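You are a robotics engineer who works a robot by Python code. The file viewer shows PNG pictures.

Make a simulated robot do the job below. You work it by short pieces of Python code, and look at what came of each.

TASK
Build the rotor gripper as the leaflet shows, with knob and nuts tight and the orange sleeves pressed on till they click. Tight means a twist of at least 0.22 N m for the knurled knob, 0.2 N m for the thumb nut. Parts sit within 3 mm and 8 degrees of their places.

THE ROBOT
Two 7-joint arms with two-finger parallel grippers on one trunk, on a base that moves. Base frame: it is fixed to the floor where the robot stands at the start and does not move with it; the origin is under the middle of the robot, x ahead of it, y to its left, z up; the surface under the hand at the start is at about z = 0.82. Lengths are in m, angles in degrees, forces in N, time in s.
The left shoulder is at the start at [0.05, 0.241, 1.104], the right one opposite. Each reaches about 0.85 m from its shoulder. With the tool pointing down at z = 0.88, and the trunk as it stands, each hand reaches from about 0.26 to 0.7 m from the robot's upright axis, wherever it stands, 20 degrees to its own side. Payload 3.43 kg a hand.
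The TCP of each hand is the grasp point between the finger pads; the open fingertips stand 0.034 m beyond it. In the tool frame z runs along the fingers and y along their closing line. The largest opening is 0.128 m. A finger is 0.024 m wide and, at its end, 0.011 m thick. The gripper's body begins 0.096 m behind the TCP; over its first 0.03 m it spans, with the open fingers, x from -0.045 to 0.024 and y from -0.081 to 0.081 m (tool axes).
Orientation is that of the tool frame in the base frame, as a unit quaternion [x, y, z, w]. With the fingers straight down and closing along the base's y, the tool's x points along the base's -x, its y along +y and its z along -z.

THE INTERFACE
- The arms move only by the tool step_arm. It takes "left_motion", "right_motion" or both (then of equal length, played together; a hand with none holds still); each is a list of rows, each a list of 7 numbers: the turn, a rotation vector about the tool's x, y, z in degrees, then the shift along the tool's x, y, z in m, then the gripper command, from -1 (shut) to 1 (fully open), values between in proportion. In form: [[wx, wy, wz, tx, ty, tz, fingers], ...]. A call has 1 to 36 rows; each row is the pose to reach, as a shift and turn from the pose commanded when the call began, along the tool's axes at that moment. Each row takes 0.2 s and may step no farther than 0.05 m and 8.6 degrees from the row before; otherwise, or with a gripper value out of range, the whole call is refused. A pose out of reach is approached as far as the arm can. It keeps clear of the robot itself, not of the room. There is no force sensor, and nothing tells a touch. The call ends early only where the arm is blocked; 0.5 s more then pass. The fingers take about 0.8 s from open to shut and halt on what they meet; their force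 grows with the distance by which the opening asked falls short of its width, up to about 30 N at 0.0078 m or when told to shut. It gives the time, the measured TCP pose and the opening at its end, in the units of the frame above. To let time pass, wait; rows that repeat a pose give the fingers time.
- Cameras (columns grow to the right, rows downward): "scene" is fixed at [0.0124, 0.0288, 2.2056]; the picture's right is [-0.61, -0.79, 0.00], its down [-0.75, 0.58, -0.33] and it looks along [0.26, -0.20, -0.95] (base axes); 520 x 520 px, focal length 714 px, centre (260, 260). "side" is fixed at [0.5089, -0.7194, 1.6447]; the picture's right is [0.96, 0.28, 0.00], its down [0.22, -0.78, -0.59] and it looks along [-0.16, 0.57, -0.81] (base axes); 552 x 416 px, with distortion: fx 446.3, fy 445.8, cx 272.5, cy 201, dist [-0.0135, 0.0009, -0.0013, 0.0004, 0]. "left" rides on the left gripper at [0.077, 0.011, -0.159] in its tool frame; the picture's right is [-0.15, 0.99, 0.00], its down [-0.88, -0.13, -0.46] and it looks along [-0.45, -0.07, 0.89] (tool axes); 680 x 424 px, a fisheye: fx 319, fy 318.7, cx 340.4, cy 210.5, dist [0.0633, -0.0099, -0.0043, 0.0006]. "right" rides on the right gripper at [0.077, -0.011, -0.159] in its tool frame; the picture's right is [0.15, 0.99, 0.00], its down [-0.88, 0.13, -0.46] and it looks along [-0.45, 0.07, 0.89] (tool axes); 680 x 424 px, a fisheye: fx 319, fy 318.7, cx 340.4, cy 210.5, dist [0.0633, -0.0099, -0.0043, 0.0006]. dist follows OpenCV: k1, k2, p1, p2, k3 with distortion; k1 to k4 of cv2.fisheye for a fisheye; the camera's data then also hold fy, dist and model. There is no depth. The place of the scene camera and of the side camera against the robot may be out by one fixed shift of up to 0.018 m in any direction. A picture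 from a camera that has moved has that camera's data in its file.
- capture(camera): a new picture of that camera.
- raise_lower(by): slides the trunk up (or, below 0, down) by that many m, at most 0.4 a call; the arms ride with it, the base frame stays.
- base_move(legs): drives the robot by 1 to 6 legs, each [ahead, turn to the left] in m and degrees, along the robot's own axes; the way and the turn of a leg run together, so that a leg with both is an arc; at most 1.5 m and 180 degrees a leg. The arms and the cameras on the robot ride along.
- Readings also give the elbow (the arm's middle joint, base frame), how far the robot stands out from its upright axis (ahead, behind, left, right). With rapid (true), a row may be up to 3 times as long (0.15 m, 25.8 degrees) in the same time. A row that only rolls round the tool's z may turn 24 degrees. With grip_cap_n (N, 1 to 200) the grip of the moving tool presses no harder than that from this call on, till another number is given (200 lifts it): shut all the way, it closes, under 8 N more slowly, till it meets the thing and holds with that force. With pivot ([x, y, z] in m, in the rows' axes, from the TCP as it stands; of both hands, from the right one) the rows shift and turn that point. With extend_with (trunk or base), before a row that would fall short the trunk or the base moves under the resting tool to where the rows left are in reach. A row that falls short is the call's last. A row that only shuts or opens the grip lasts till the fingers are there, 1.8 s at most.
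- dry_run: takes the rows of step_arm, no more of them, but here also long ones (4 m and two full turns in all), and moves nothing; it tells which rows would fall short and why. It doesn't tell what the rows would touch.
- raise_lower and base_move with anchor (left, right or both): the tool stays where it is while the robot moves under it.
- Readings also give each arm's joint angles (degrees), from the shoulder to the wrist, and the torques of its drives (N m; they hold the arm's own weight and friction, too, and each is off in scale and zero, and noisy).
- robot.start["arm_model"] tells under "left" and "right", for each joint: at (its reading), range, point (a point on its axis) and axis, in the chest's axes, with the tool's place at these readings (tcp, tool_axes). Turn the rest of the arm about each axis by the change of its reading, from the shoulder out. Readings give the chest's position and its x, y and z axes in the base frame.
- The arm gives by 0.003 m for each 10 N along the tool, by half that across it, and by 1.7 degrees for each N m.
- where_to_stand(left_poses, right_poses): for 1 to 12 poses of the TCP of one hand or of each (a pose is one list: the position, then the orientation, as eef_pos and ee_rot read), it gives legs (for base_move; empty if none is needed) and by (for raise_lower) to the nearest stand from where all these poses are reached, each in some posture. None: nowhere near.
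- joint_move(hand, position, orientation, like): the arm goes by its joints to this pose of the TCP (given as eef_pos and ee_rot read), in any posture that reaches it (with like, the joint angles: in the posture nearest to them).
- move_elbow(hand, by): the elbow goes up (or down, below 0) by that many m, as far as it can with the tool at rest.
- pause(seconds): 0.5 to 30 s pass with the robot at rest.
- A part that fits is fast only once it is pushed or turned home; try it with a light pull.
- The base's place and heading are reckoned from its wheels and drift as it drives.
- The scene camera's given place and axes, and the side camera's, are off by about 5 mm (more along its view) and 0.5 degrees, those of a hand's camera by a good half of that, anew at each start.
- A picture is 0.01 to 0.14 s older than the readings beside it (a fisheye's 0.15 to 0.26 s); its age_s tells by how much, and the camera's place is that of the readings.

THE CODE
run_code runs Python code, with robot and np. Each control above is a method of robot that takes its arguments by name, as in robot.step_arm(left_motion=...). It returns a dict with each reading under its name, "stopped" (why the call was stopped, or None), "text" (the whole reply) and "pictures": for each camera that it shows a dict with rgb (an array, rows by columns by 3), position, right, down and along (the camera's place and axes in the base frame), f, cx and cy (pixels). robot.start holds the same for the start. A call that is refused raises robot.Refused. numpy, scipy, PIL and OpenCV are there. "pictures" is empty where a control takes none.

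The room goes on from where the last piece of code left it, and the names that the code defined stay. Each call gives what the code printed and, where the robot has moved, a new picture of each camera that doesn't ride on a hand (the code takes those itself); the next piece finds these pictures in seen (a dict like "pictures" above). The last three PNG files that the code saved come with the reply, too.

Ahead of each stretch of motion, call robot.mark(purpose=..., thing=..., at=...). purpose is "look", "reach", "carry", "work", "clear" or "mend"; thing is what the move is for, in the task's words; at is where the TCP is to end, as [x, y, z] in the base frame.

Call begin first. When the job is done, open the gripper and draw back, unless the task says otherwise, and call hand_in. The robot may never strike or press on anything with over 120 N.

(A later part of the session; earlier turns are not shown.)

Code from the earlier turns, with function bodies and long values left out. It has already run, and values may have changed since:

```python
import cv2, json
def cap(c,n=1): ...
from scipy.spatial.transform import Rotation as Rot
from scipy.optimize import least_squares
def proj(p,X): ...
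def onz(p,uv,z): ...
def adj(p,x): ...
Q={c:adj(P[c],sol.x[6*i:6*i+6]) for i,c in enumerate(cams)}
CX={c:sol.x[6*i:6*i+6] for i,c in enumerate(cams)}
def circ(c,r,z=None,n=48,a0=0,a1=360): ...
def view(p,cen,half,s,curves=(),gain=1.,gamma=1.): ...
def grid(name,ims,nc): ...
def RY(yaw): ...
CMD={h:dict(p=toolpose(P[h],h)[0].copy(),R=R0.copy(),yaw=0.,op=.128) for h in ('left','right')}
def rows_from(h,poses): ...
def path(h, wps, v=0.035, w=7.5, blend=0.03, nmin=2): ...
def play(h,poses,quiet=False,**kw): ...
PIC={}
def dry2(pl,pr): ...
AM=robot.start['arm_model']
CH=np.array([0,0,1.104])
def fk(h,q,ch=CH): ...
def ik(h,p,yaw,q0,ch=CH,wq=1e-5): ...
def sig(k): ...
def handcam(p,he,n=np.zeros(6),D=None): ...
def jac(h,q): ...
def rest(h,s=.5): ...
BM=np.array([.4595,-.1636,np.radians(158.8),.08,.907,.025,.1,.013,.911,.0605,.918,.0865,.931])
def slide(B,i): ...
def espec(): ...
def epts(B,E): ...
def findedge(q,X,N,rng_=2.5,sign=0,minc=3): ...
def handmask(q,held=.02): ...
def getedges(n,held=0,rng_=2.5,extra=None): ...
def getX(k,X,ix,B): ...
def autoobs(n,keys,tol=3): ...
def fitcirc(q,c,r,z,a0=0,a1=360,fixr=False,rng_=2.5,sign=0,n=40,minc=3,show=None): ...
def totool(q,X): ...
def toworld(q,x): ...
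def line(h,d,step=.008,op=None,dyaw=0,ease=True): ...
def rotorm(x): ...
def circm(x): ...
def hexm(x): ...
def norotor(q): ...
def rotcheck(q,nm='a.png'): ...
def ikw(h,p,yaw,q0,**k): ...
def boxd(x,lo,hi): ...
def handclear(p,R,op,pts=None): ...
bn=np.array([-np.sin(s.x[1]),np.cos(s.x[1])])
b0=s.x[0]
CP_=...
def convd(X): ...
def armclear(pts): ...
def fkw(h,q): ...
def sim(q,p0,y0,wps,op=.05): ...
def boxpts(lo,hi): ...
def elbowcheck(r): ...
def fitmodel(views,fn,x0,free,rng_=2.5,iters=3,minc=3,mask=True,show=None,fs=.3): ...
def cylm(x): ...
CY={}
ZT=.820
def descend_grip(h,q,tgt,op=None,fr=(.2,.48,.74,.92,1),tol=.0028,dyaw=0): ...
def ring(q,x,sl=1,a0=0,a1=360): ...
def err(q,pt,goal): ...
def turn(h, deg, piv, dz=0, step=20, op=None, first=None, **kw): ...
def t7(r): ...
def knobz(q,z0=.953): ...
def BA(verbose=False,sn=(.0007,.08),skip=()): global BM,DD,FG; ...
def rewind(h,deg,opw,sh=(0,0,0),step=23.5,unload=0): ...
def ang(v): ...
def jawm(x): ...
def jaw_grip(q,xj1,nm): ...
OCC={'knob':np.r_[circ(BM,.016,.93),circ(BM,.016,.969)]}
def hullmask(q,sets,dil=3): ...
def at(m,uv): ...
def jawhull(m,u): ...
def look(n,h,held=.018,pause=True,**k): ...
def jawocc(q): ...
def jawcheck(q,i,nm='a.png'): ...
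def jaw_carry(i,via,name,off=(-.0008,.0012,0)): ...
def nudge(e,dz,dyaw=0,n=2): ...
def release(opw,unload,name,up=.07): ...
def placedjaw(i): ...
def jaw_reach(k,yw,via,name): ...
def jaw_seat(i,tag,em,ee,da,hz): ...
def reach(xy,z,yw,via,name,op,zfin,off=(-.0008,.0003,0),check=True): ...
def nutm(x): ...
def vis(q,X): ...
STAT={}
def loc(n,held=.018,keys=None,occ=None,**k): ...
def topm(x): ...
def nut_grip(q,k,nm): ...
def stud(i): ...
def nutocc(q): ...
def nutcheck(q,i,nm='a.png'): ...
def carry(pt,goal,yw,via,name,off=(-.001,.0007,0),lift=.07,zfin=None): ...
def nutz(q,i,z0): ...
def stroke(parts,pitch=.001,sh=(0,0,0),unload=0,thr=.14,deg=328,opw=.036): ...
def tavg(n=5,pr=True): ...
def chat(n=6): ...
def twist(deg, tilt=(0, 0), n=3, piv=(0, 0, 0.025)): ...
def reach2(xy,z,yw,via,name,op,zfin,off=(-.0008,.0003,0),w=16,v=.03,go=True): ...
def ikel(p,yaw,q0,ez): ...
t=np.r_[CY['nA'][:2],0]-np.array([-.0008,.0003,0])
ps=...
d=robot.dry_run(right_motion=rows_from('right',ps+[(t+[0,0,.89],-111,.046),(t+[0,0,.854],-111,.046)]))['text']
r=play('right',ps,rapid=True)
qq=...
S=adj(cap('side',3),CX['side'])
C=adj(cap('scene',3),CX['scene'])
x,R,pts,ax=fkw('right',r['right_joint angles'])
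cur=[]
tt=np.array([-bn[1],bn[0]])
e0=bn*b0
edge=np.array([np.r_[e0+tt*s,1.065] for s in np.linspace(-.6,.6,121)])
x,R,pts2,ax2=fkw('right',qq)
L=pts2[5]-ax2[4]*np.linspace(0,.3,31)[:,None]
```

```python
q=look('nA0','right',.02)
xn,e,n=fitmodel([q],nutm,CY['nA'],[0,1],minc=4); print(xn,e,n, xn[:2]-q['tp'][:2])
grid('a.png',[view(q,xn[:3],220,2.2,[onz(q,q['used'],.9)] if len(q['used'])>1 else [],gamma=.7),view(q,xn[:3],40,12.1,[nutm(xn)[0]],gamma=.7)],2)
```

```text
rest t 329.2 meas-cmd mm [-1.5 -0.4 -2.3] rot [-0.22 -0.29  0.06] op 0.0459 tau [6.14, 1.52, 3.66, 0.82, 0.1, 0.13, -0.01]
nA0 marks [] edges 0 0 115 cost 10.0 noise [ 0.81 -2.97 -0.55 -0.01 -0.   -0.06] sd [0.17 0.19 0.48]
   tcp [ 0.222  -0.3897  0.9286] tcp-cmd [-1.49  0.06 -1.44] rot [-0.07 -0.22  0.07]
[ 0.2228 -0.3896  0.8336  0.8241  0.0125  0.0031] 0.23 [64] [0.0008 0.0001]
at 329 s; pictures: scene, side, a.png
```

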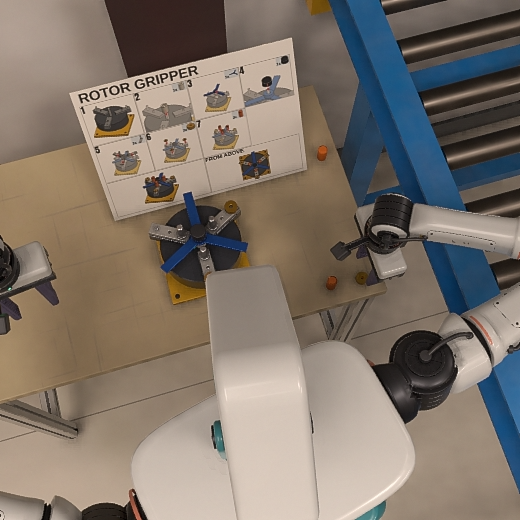

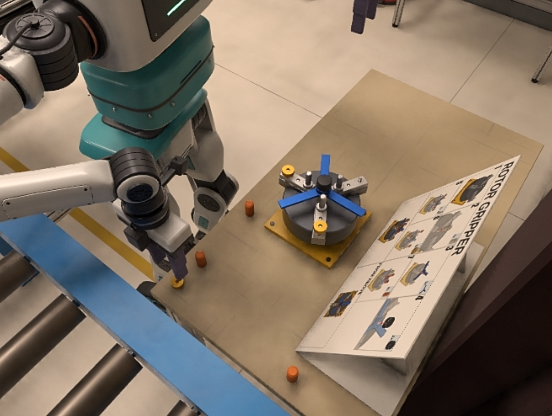

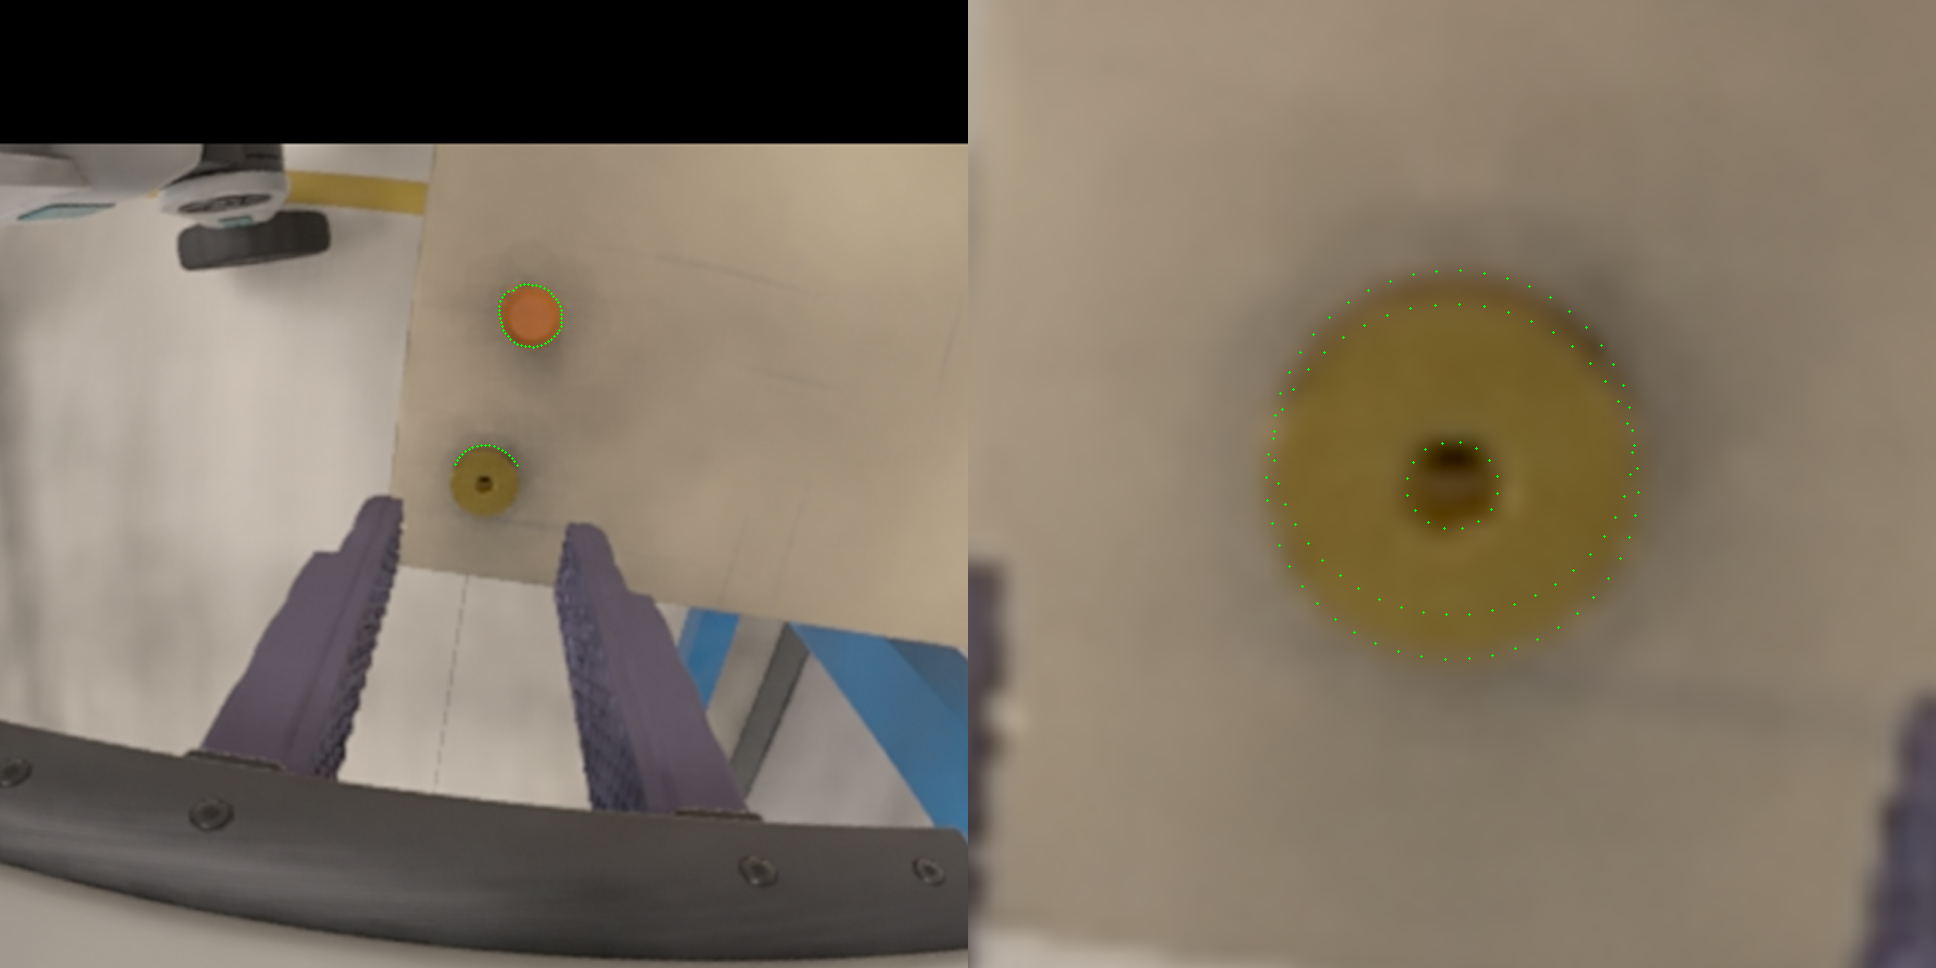

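```python
STAT.pop('nA')
r=descend_grip('right',q,np.r_[xn[:2]-[.0002,0],.8568],fr=(.12,.35,.58,.76,.89,.96,1)); elbowcheck(r)
q=look('nA1','right',.02)
x,e,n=fitmodel([q],topm,xn,[0,1],minc=3,rng_=2); print(x,e,n)
nt=totool(q,[x[0],x[1],ZT]); print('nut in tool',nt)
grid('a.png',[view(q,x[:3],200,2.2,[onz(q,q['used'],.9)] if len(q['used'])>1 else [],gamma=.7),view(q,x[:3],36,12.2,[topm(x)[0]],gamma=.7)],2)
```

```text
t 330.9 stopped None meas-cmd mm [-0.5  1.3 -3.2] rot [-0.19 -0.13  0.06] op 0.0459
  q [69.0, 85.7, -98.8, 131.8, -112.2, 69.4, -28.0] tau [6.02, 2.08, 3.46, 1.77, 0.05, 0.0, 0.03] chest [0.0014, -0.0001, 1.2216]
t 331.6 stopped None meas-cmd mm [-0.5  1.3 -3.4] rot [-0.19 -0.13  0.06] op 0.0247
  q [69.0, 85.7, -98.8, 131.8, -112.2, 69.3, -28.0] tau [5.88, 1.96, 3.26, 1.69, 0.12, 0.17, 0.02] chest [0.0014, -0.0001, 1.2216]
elbow [-0.0009, -0.5553, 1.2039] arm clear [75.  8.] hand conv 42.0 leaf 224.0
rest t 332.1 meas-cmd mm [-0.5  1.3 -3.4] rot [-0.19 -0.13  0.06] op 0.0247 tau [5.99, 2.08, 3.43, 1.85, 0.1, 0.2, -0.02]
nA1 marks [] edges 0 0 94 cost 6.7 noise [ 0.81 -0.04 -2.48 -0.    0.01 -0.11] sd [0.11 0.13 0.45]
   tcp [ 0.2233 -0.3882  0.8554] tcp-cmd [-0.85  1.45 -2.86] rot [-0.19 -0.29  0.06]
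[ 0.2229 -0.3894  0.8336  0.8241  0.0125  0.0031] 0.36 [25]
nut in tool [-0.0011 -0.0001  0.0354]
at 332 s; pictures: scene, side, a.png
```

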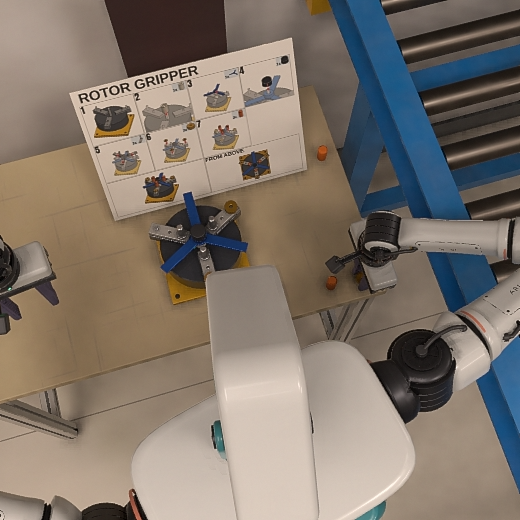

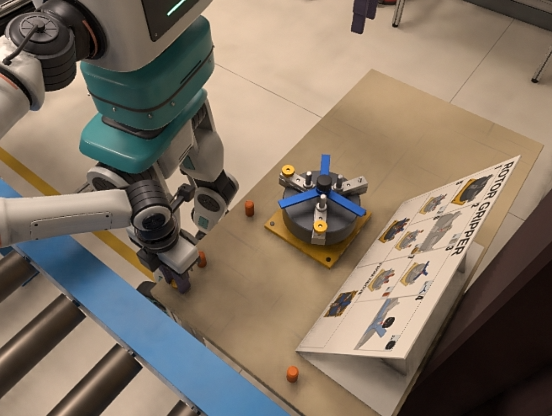

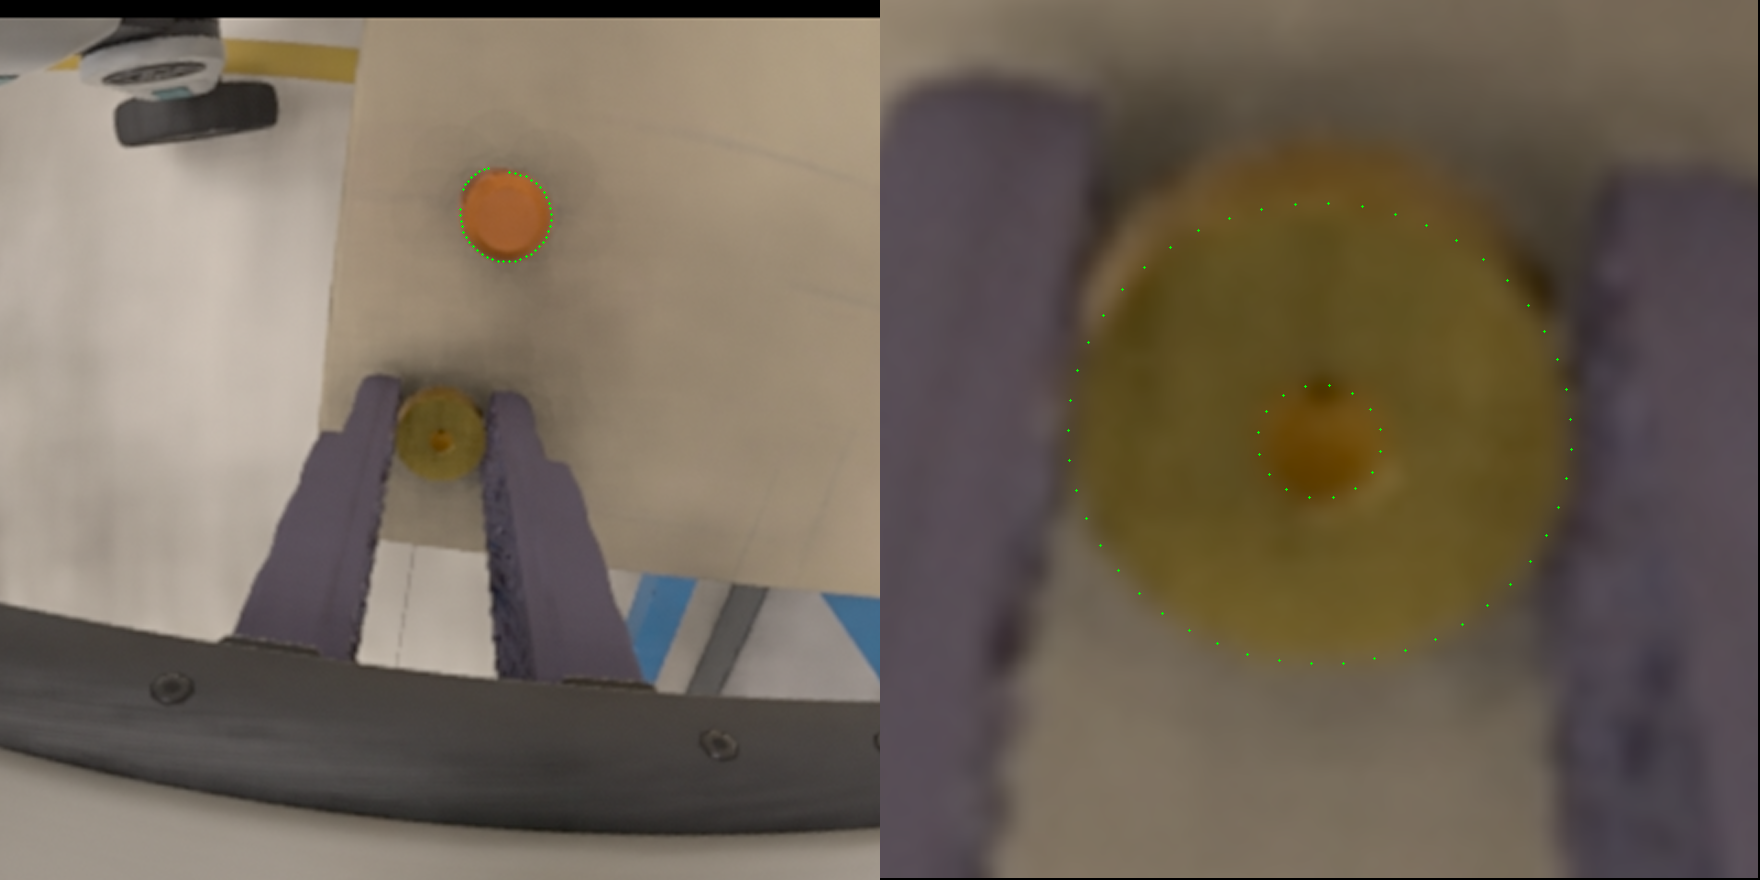

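```python
r=carry(nt,stud(2)+[0,0,BM[12]+.0035],31,[((.27,-.35,1.0),.12),((.40,-.225,1.03),.58),((.505,-.13,1.03),.96)],'thumb nut',lift=.09,zfin=.96)
elbowcheck(r)
q=look('nA2','right',.02,occ=nutocc); e,hz,es=nutcheck(q,2)
```

```text
every row is in reach 28
t 338.0 stopped None meas-cmd mm [-1.6 -0.6 -0.2] rot [ 0.01 -0.47 -0.15] op 0.0247
  q [88.3, 9.1, -89.9, 67.2, -91.7, 88.8, -161.8] tau [19.32, -0.19, 4.45, 0.07, 0.04, 0.11, 0.02] chest [0.0009, -0.0007, 1.2202]
["right joints allow a turn about the tool's z of: [330.0, -10.0]"]
elbow [0.3121, -0.3233, 1.2103] arm clear [157. 184.] hand conv 365.0 leaf 105.0
rest t 338.5 meas-cmd mm [-1.8 -0.3 -0. ] rot [ 0.01 -0.47 -0.15] op 0.0247 tau [19.82, 0.0, 4.48, -0.24, 0.11, 0.17, 0.03]
nA2 marks ['B2'] edges 24 56 0 cost 12.6 noise [-0.49  0.71 -1.09 -0.   -0.03  0.24] sd [0.1  0.1  0.22]
   tcp [ 0.5248 -0.1098  0.9704] tcp-cmd [-1.53  1.26  0.22] rot [ 0.16 -0.4   0.09]
   nut-stud rigid [-0.29  0.66] seen [-0.5  0.8] 0.18 [33] bottom above jaw 12.91
at 339 s; pictures: scene, side, a.png
```

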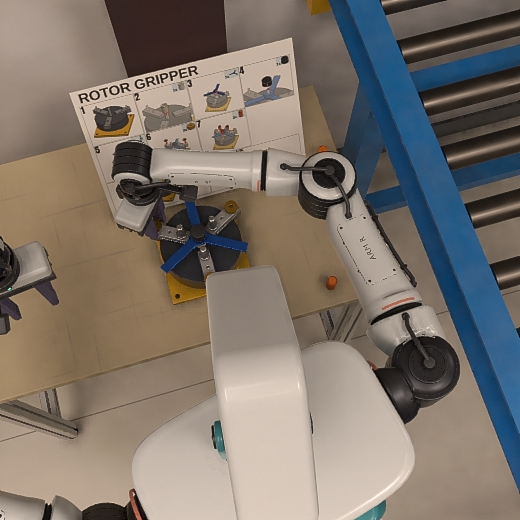

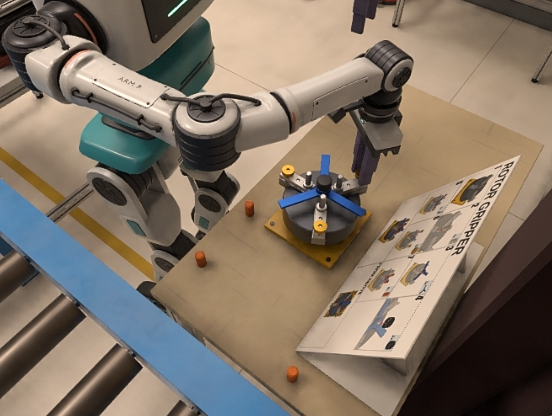

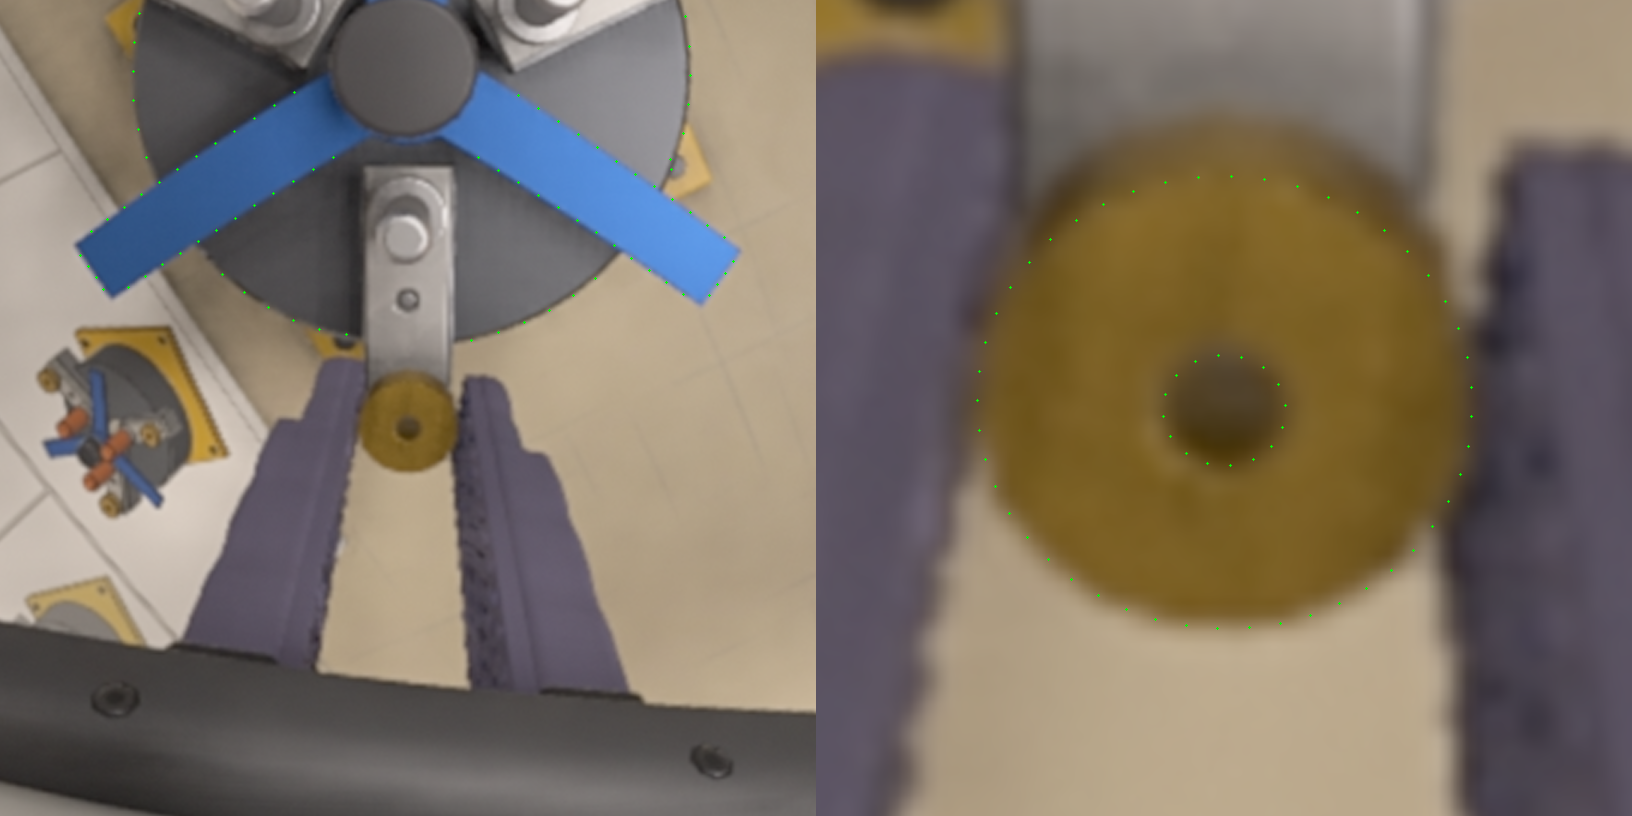

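```python
r=nudge((e+es)/2*.6,hz-.0102,n=1)
q=look('nA3','right',.02,occ=nutocc); e,hz,es=nutcheck(q,2,None)
if np.linalg.norm(e)<.0009:
    r=nudge((e+es)/2*.5,hz-.0045,n=2)
    q=look('nA4','right',.02,occ=nutocc); e,hz,es=nutcheck(q,2)
```

```text
t 339.1 stopped None meas-cmd mm [ 0.5  0.6 -1. ] rot [ 0.01 -0.47 -0.15] op 0.0247
  q [88.1, 9.0, -90.0, 66.9, -91.8, 88.6, -162.0] tau [19.13, -0.33, 4.39, -0.25, 0.04, 0.09, 0.01] chest [0.0009, -0.0007, 1.2202]
rest t 339.6 meas-cmd mm [ 0.3  0.8 -1. ] rot [ 0.01 -0.47 -0.15] op 0.0247 tau [19.82, -0.12, 4.59, 0.08, 0.07, 0.17, 0.0]
nA3 marks ['B2'] edges 24 56 0 cost 14.2 noise [ 0.23 -0.05 -0.15 -0.02 -0.03  0.29] sd [0.1  0.1  0.22]
   tcp [ 0.5257 -0.1103  0.9677] tcp-cmd [-0.92  1.22  0.32] rot [ 0.15 -0.44  0.1 ]
   nut-stud rigid [0.59 0.17] seen [0.35 0.28] 0.2 [34] bottom above jaw 10.29
t 340.2 stopped None meas-cmd mm [-1.1  2.7 -0.5] rot [ 0.01 -0.47 -0.15] op 0.0248
  q [87.6, 9.1, -90.3, 67.1, -92.2, 88.1, -161.9] tau [19.33, -0.24, 4.07, -0.62, -0.01, 0.05, 0.0] chest [0.0009, -0.0007, 1.2202]
rest t 340.7 meas-cmd mm [-1.1  2.6 -0.5] rot [ 0.01 -0.47 -0.15] op 0.0247 tau [19.32, 0.13, 4.59, -0.15, -0.06, 0.13, 0.04]
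nA4 marks [] edges 25 56 0 cost 13.2 noise [-0.5   1.35 -0.6   0.03 -0.03  0.28] sd [0.09 0.09 0.21]
   tcp [ 0.525  -0.1104  0.9624] tcp-cmd [-1.31  1.18  0.72] rot [ 0.11 -0.49  0.02]
   nut-stud rigid [-0.01 -0.  ] seen [-0.22  0.11] 0.19 [34] bottom above jaw 4.91
at 341 s; pictures: scene, side, a.png
```

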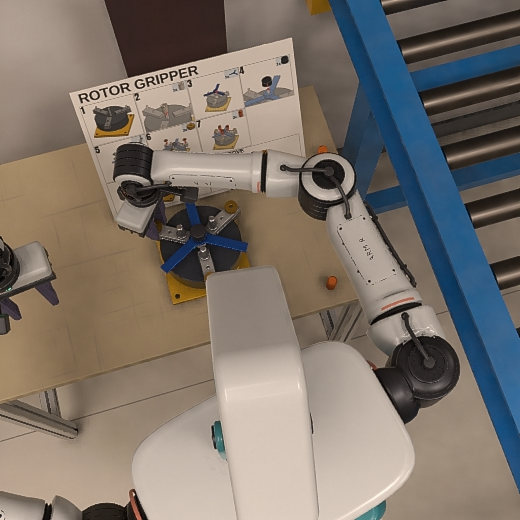

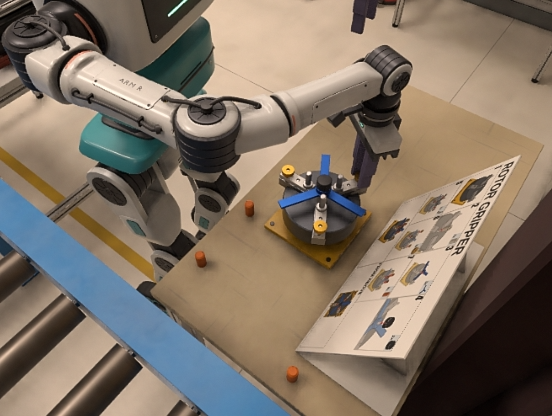

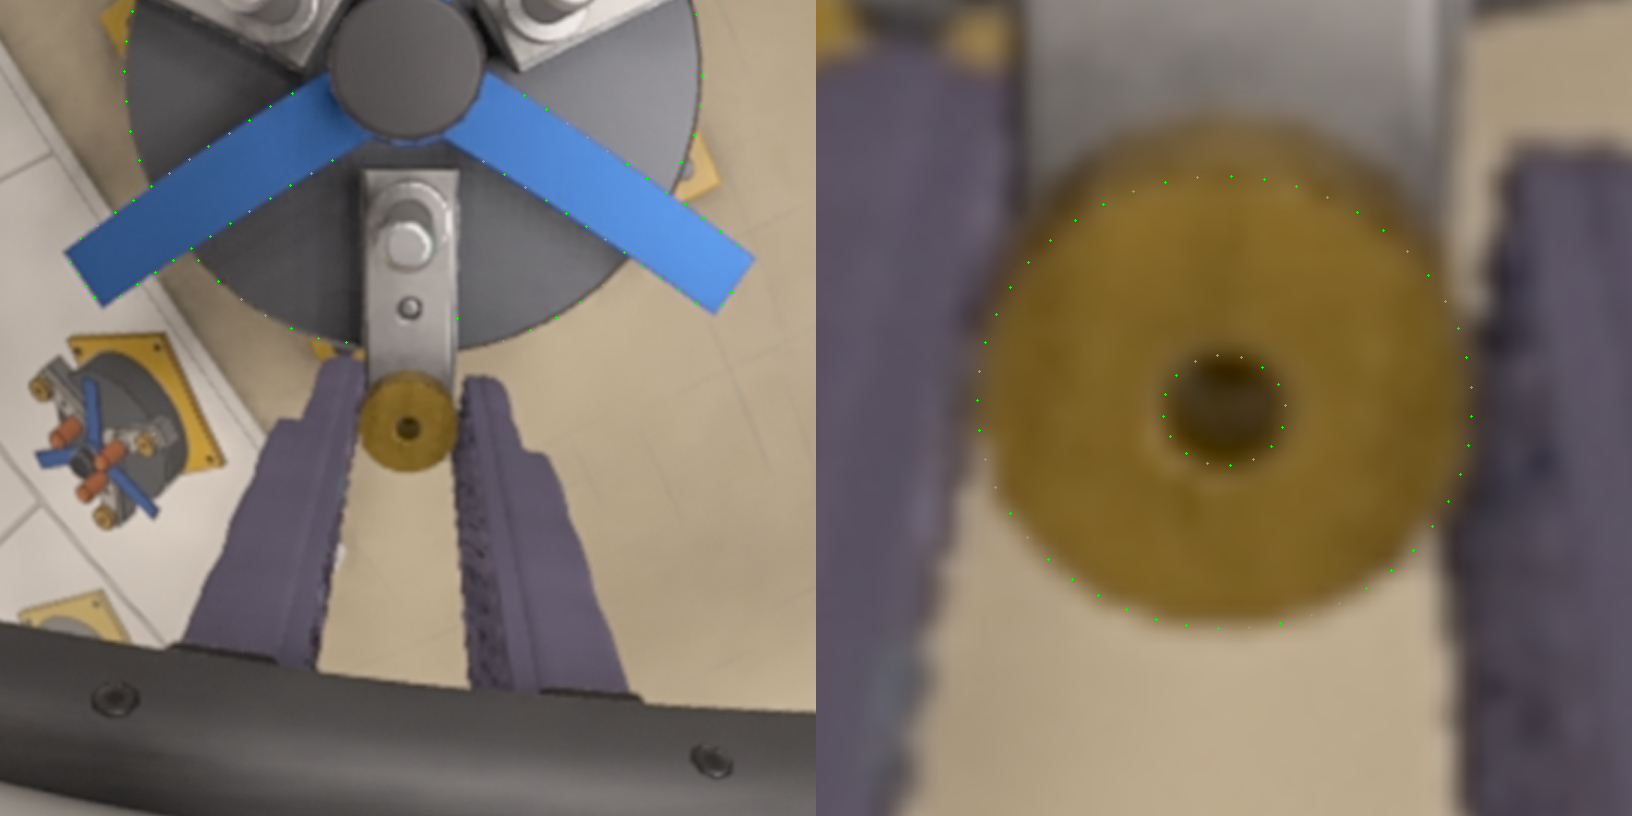

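```python
r=nudge(e*0,.0032,n=1)
q=look('nA5','right',.02,occ=nutocc); e,hz,es=nutcheck(q,2,None)
if hz<.0055 and np.linalg.norm(e)<.001:
    robot.mark(purpose='work',thing='thumb nut',at=(CMD['right']['p']+[0,0,-.001]).tolist())
    r=turn('right',328,nt,dz=-.0005,step=22); TOT=328
    q=look('nA6','right',.02,occ=nutocc); e,hz,es=nutcheck(q,2); print(nutz(q,2,BM[8]+.01+.0136+.003), q['tp'][:2]-stud(2)[:2], CMD['right'])
```

```text
t 341.2 stopped None meas-cmd mm [-1.2  2.6  2.7] rot [ 0.15 -0.55 -0.15] op 0.0247
  q [87.5, 9.0, -90.3, 66.9, -92.2, 88.0, -162.0] tau [15.13, -0.53, 2.86, -0.48, 0.05, -0.07, -0.06] chest [-0.0011, -0.0005, 1.2196]
rest t 341.7 meas-cmd mm [-1.2  2.6  2.7] rot [ 0.15 -0.55 -0.15] op 0.0247 tau [15.47, 0.0, 2.87, -0.24, -0.01, -0.21, 0.01]
nA5 marks ['B2'] edges 24 56 0 cost 16.1 noise [-0.53  1.3  -0.62 -0.01 -0.03  0.3 ] sd [0.09 0.09 0.21]
   tcp [ 0.525  -0.1104  0.9623] tcp-cmd [-1.36  1.22  3.88] rot [ 0.06 -0.56  0.04]
   nut-stud rigid [-0.02  0.01] seen [-0.26  0.13] 0.2 [34] bottom above jaw 4.86
t 345.2 stopped None meas-cmd mm [-1.1  0.4  2.3] rot [-0.17 -0.38  0.09] op 0.0247 q7 165.4 tau [15.93, 0.14, 3.19, 0.02, -0.09, 0.34, 0.04]
rest t 345.7 meas-cmd mm [-1.1  0.4  2.3] rot [-0.17 -0.38  0.09] op 0.0247 tau [16.38, 0.56, 3.07, 0.13, -0.01, 0.28, 0.05]
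nA6 marks ['B4'] edges 23 47 0 cost 12.3 noise [-0.5   0.7   0.63  0.   -0.13  0.23] sd [0.16 0.09 0.24]
   tcp [ 0.5254 -0.1108  0.961 ] tcp-cmd [-1.33  1.34  2.08] rot [-0.14 -0.49  0.31]
   nut-stud rigid [-0.03  0.  ] seen [-0.23  0.25] 0.24 [33] bottom above jaw 3.55
(np.float64(3.87), 0.4, [33]) [-0.0009 -0.0009] {'p': array([ 0.5268, -0.1121,  0.9589]), 'R': array([[-0.454, -0.891,  0.   ],
       [-0.891,  0.454,  0.   ],
       [ 0.   ,  0.   , -1.   ]]), 'yaw': -297.0, 'op': 0.0}
at 346 s; pictures: scene, side, a.png
```

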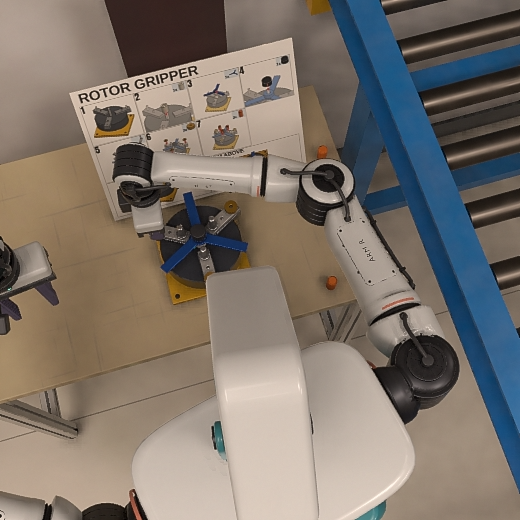

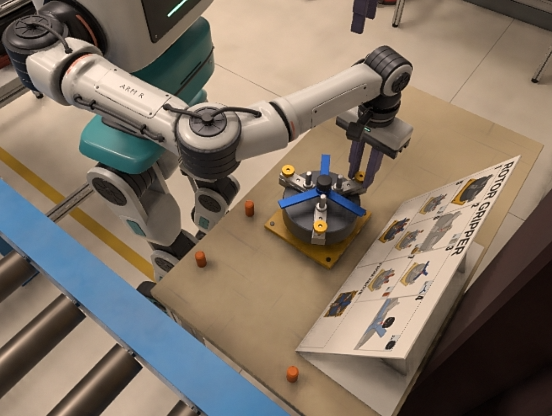

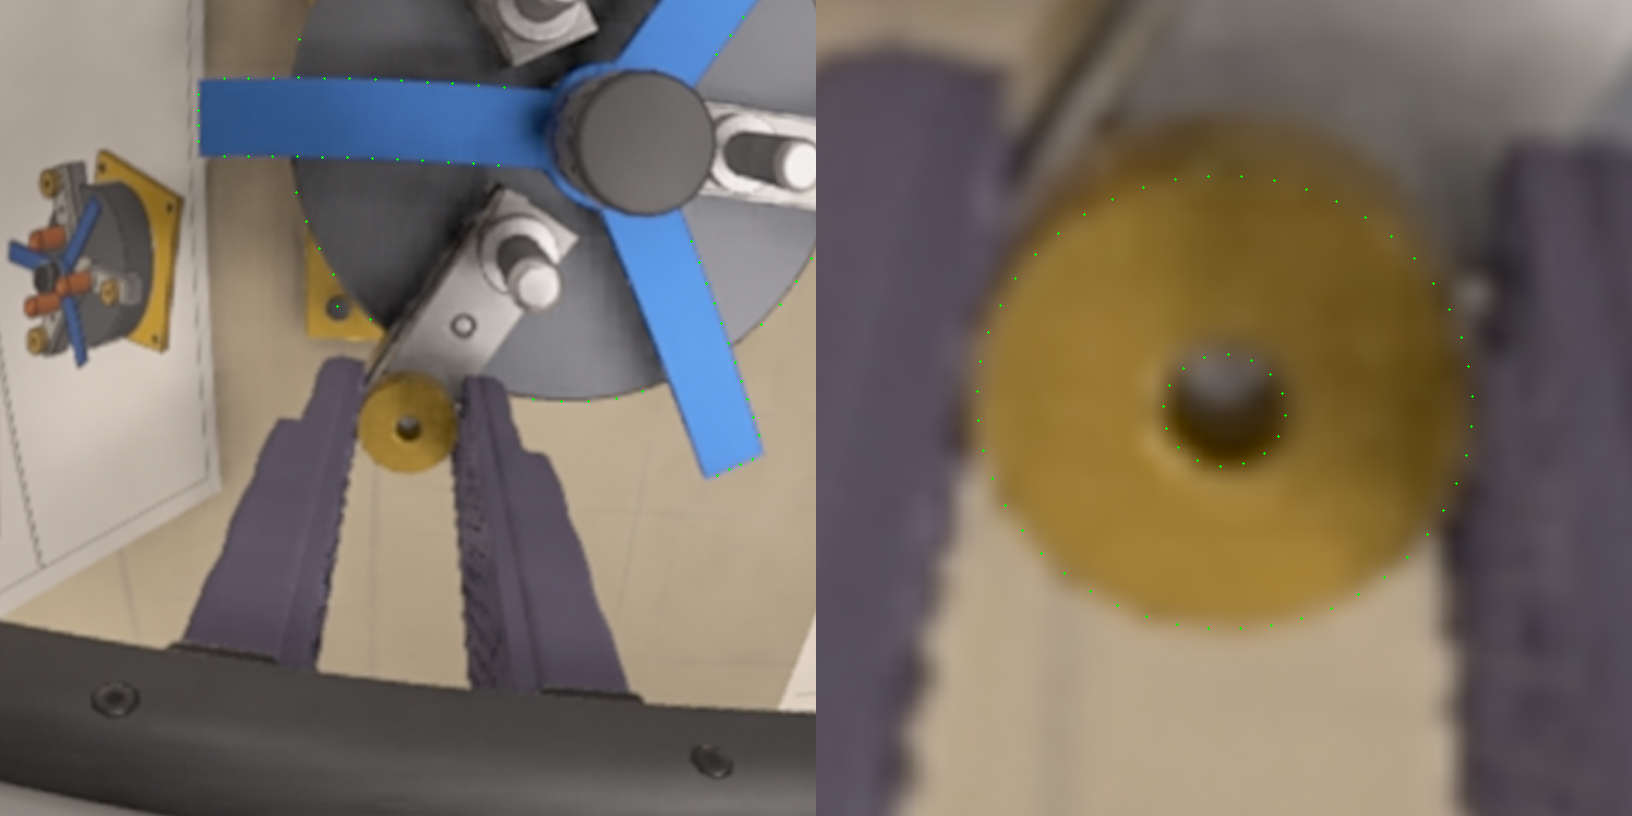

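```python
a,tight=stroke((328,),sh=(.0008,.0008,0),unload=.002); TOT+=a
for k in range(2):
    if not tight: a,tight=stroke((328,)); TOT+=a
print(TOT,tight)
q=look('nA7','right',.02,occ=nutocc); print(nutz(q,2,BM[8]+.01+.0136+.001), q['tp'][:2]-stud(2)[:2])
```

```text
rewound t 350.9 stopped None meas-cmd mm [-1.8  1.2 -1. ] op 0.0248 q [87.6, 8.4, -90.5, 65.9, -91.8, 88.3, -162.6] tau [18.96, -0.29, 4.42, -0.29, 0.24, 0.09, 0.01]
t 354.5 stopped None meas-cmd mm [ 0.2  1.7 -0.2] rot [0.1  0.06 0.03] op 0.0248 q7 165.0 tau [19.73, 0.51, 4.38, -0.46, -0.69, 0.05, 0.05]
rewound t 359.0 stopped None meas-cmd mm [ 0.2  1.9 -0.5] op 0.0247 q [87.7, 8.5, -90.9, 66.2, -92.0, 88.0, -162.3] tau [19.28, 0.06, 4.4, -0.36, 0.08, 0.19, -0.04]
t 362.6 stopped None meas-cmd mm [-1.5  1.2 -1.4] rot [-0.12  0.2  -0.07] op 0.0247 q7 165.1 tau [19.04, 0.0, 4.48, -0.02, -0.11, 0.27, 0.05]
rewound t 367.1 stopped None meas-cmd mm [-2.   0.8 -1.6] op 0.0247 q [87.5, 8.9, -90.9, 66.7, -92.0, 87.5, -162.2] tau [19.68, 0.15, 3.89, -0.54, -0.18, 0.25, 0.02]
t 370.7 stopped None meas-cmd mm [-1.3  1.1 -2.4] rot [-0.2  -0.12 -0.23] op 0.0246 q7 165.5 tau [18.94, -0.24, 4.36, 0.19, -0.01, 0.21, 0.04]
1312 False
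rest t 371.2 meas-cmd mm [-1.3  1.1 -2.4] rot [-0.26 -0.02 -0.07] op 0.0246 tau [19.39, -0.1, 4.16, 0.43, 0.08, 0.14, -0.04]
nA7 marks ['B4'] edges 23 47 0 cost 16.4 noise [-0.86  0.1  -0.23 -0.05 -0.04  0.19] sd [0.12 0.09 0.22]
   tcp [ 0.526  -0.1101  0.9579] tcp-cmd [-1.58  1.15 -0.29] rot [-0.18 -0.05  0.05]
(np.float64(1.41), 0.51, [32]) [-0.0004 -0.0003]
at 371 s; pictures: scene, side
```

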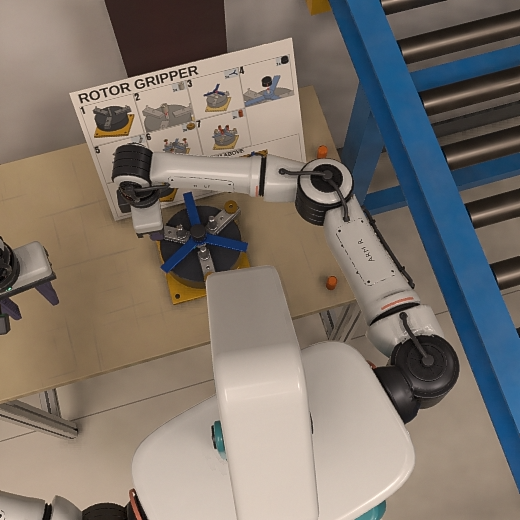

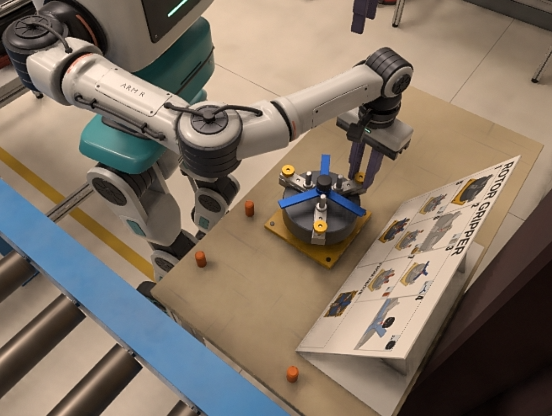

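```python
a,tight=stroke((125,),deg=260); TOT+=a; pk=0
for k in range(10):
    d=12 if pk<.13 else 6
    r=turn('right',d,np.zeros(3),step=12); TOT+=d; print(TOT)
    if t7(r)>.29 or (pk>.18 and t7(r)<pk-.04): break
    pk=max(pk,t7(r))
```

```text
rewound t 375.3 stopped None meas-cmd mm [-1.6  1.3 -2.8] op 0.0247 q [87.1, 8.7, -90.4, 66.5, -92.4, 87.9, -94.5] tau [19.21, 0.18, 4.13, -0.36, 0.07, 0.37, -0.02]
t 377.1 stopped None meas-cmd mm [-1.2  1.6 -1.4] rot [-0.23 -0.04 -0.05] op 0.0247 q7 30.4 tau [19.89, 1.42, 4.34, -0.44, -0.48, 0.56, 0.06]
t 377.8 stopped None meas-cmd mm [-1.2  1.5 -1.4] rot [ 0.01 -0.23 -0.04] op 0.0247 q7 42.4 tau [21.58, 0.65, 4.75, -1.17, -0.48, 0.31, 0.15]
1449
t 378.3 stopped None meas-cmd mm [-1.2  1.4 -1.4] rot [-0.   -0.23  0.23] op 0.0247 q7 48.3 tau [20.59, 1.04, 4.62, -0.38, -0.12, 0.77, 0.22]
1455
t 378.9 stopped None meas-cmd mm [-1.3  1.4 -1.4] rot [0.   0.   0.38] op 0.0247 q7 53.9 tau [20.96, 0.47, 5.0, -0.3, -0.12, 0.08, 0.19]
1461
t 379.5 stopped None meas-cmd mm [-1.7  0.2 -1.5] rot [ 0.1  -0.13  0.64] op 0.0251 q7 60.0 tau [20.51, 1.51, 4.75, -0.31, -0.37, 0.6, 0.21]
1467
t 379.9 stopped None meas-cmd mm [-0.2 -0.1 -0.7] rot [ 0.1  -0.13  0.64] op 0.0252 q7 65.7 tau [18.91, 0.57, 4.36, -0.12, -0.13, 0.19, 0.21]
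1473
t 380.5 stopped None meas-cmd mm [-0.6 -0.  -0.7] rot [ 0.09 -0.14 -0.01] op 0.0252 q7 72.4 tau [18.73, 0.16, 4.25, -0.51, -0.13, 0.41, 0.16]
1479
at 380 s; pictures: scene, side
```

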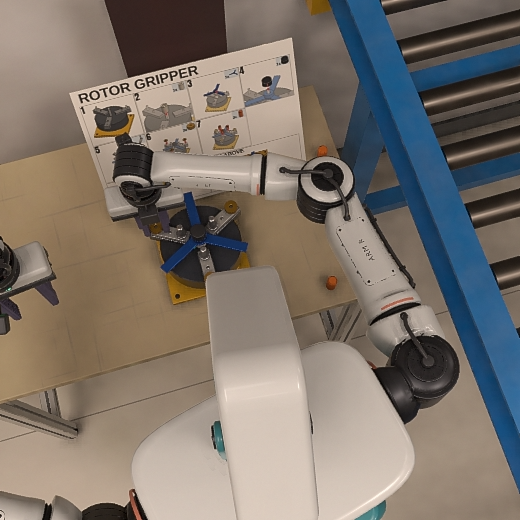

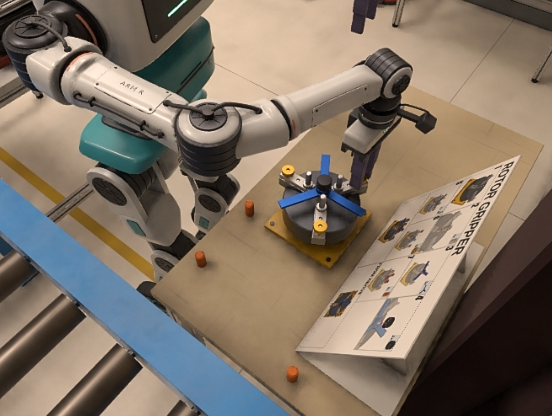

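```python
r=turn('right',48,np.zeros(3),step=24); TOT+=48
r=release(.036,0,'thumb nut',up=.07)
print(CMD['right'],r['right_joint angles'])
OCC['nut2']=np.r_[circ(stud(2),.0135,.926,n=16),circ(stud(2),.0135,.937,n=16)]
q=look('up2','right',.02)
grid('a.png',[view(q,np.r_[BM[:2],.94],150,6.4,[],gamma=.8)],1)
print(list(PIC.keys()))
```

```text
t 381.3 stopped None meas-cmd mm [-0.4 -0.6 -0.5] rot [-0.2  -0.28  0.39] op 0.0252 q7 120.1 tau [18.16, 0.49, 4.33, 0.08, 0.63, 0.47, 0.17]
{'p': array([ 0.5276, -0.1113,  1.0278]), 'R': array([[ 0.309 , -0.9511,  0.    ],
       [-0.9511, -0.309 ,  0.    ],
       [ 0.    ,  0.    , -1.    ]]), 'yaw': -252.0, 'op': 0.036} [91.6, 8.4, -83.8, 65.9, -91.4, 96.3, 120.4]
rest t 383.9 meas-cmd mm [-1.8  0.1 -1. ] rot [ 0.03 -0.16 -0.02] op 0.036 tau [18.97, 0.17, 4.04, 0.01, 0.0, 0.15, 0.03]
up2 marks ['B3', 'B4'] edges 19 41 0 cost 17.2 noise [0.19 0.66 0.87 0.01 0.01 0.34] sd [0.25 0.2  0.41]
   tcp [ 0.5264 -0.1104  1.0283] tcp-cmd [-1.17  0.88  0.48] rot [-0.05 -0.11  0.23]
['left0', 'right0', 'scene0', 'side0', 'L1', 'scene1', 'side1', 'L2', 'L3', 'L4', 'L5', 'R1', 'side2', 'L6', 'L7', 'L8', 'L9', 'L10', 'side3', 'L11', 'L12', 'L13', 'L14', 'L15', 'L16', 'L17', 'R2', 'R3', 'R4', 'R5', 'R6', 'R7', 'R8', 'R9', 'R10', 'R11', 'R12', 'R13', 'L18', 'R14', 'R15', 'R16', 'R17', 'R18', 'R19', 'R20', 'R21', 'R22', 'R23', 'R24', 'R25', 'R26', 'R270', 'R271', 'R272', 'R28', 'R29', 'R30', 'R31', 'R320', 'R321', 'R322', 'R33', 'R34', 'R35', 'R36', 'R37', 'R38', 'R39', 'R40', 'n0t', 'n0u', 'n0v', 'n0w', 'nC0', 'nC1', 'nC2', 'nC3', 'nC4', 'nC5', 'nC6', 'nC7', 'nA0', 'nA1', 'nA2', 'nA3', 'nA4', 'nA5', 'nA6', 'nA7', 'up2']
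at 384 s; pictures: scene, side, a.png
```

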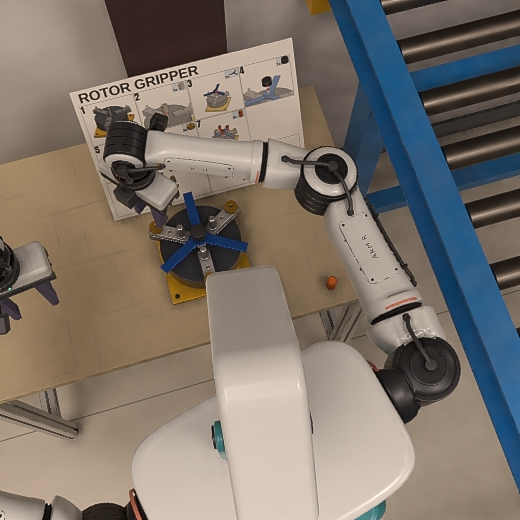

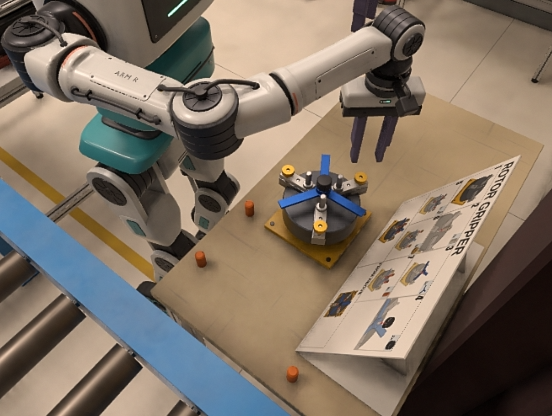

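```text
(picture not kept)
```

```python
def post0(i): return np.r_[BM[:2]+.036*slide(BM,i)[0][:2],.961]
names=['up2','n0t','n0u','n0v','n0w','nC2','nC4','nC6','nA2','nA4','nA6','nA7','R36','R37','R38','R39','R40']
ims=[]
for i in range(3):
    row=[]
    for n in names:
        if n not in Q: continue
        qq_=Q[n]; uv=proj(qq_,post0(i))[0]
        if not(15<uv[0]<665 and 15<uv[1]<409): continue
        m=handmask(qq_,.0)
        if m[int(uv[1]),int(uv[0])]: continue
        row.append(n)
    print(i,row)
    row=[n for n in row if n not in('nC4','nA7','R37','R39')][:7]
    for n in row: 
        im=view(Q[n],post0(i)-[0,0,.012],28,5,[circ(post0(i),.0055,.961,n=24),circ(post0(i),.009,.93,n=24)],gamma=.8); cv2.putText(im,f'{i} {n}',(4,16),0,.5,(255,0,0),1); ims.append(im)
    ims+=[np.zeros_like(ims[0])]*(7-len(row))
grid('a.png',ims,7)
```

```text
0 ['up2', 'n0t', 'n0u', 'n0v', 'n0w', 'nC2', 'nC4', 'nA6', 'nA7', 'R36', 'R37', 'R38', 'R39', 'R40']
1 ['up2', 'n0t', 'n0u', 'n0v', 'n0w', 'R36', 'R37', 'R38', 'R39', 'R40']
2 ['up2', 'n0t', 'n0u', 'n0v', 'n0w', 'nA2', 'nA4', 'nA6', 'nA7', 'R36', 'R37', 'R38', 'R39', 'R40']
at 384 s; pictures: a.png
```

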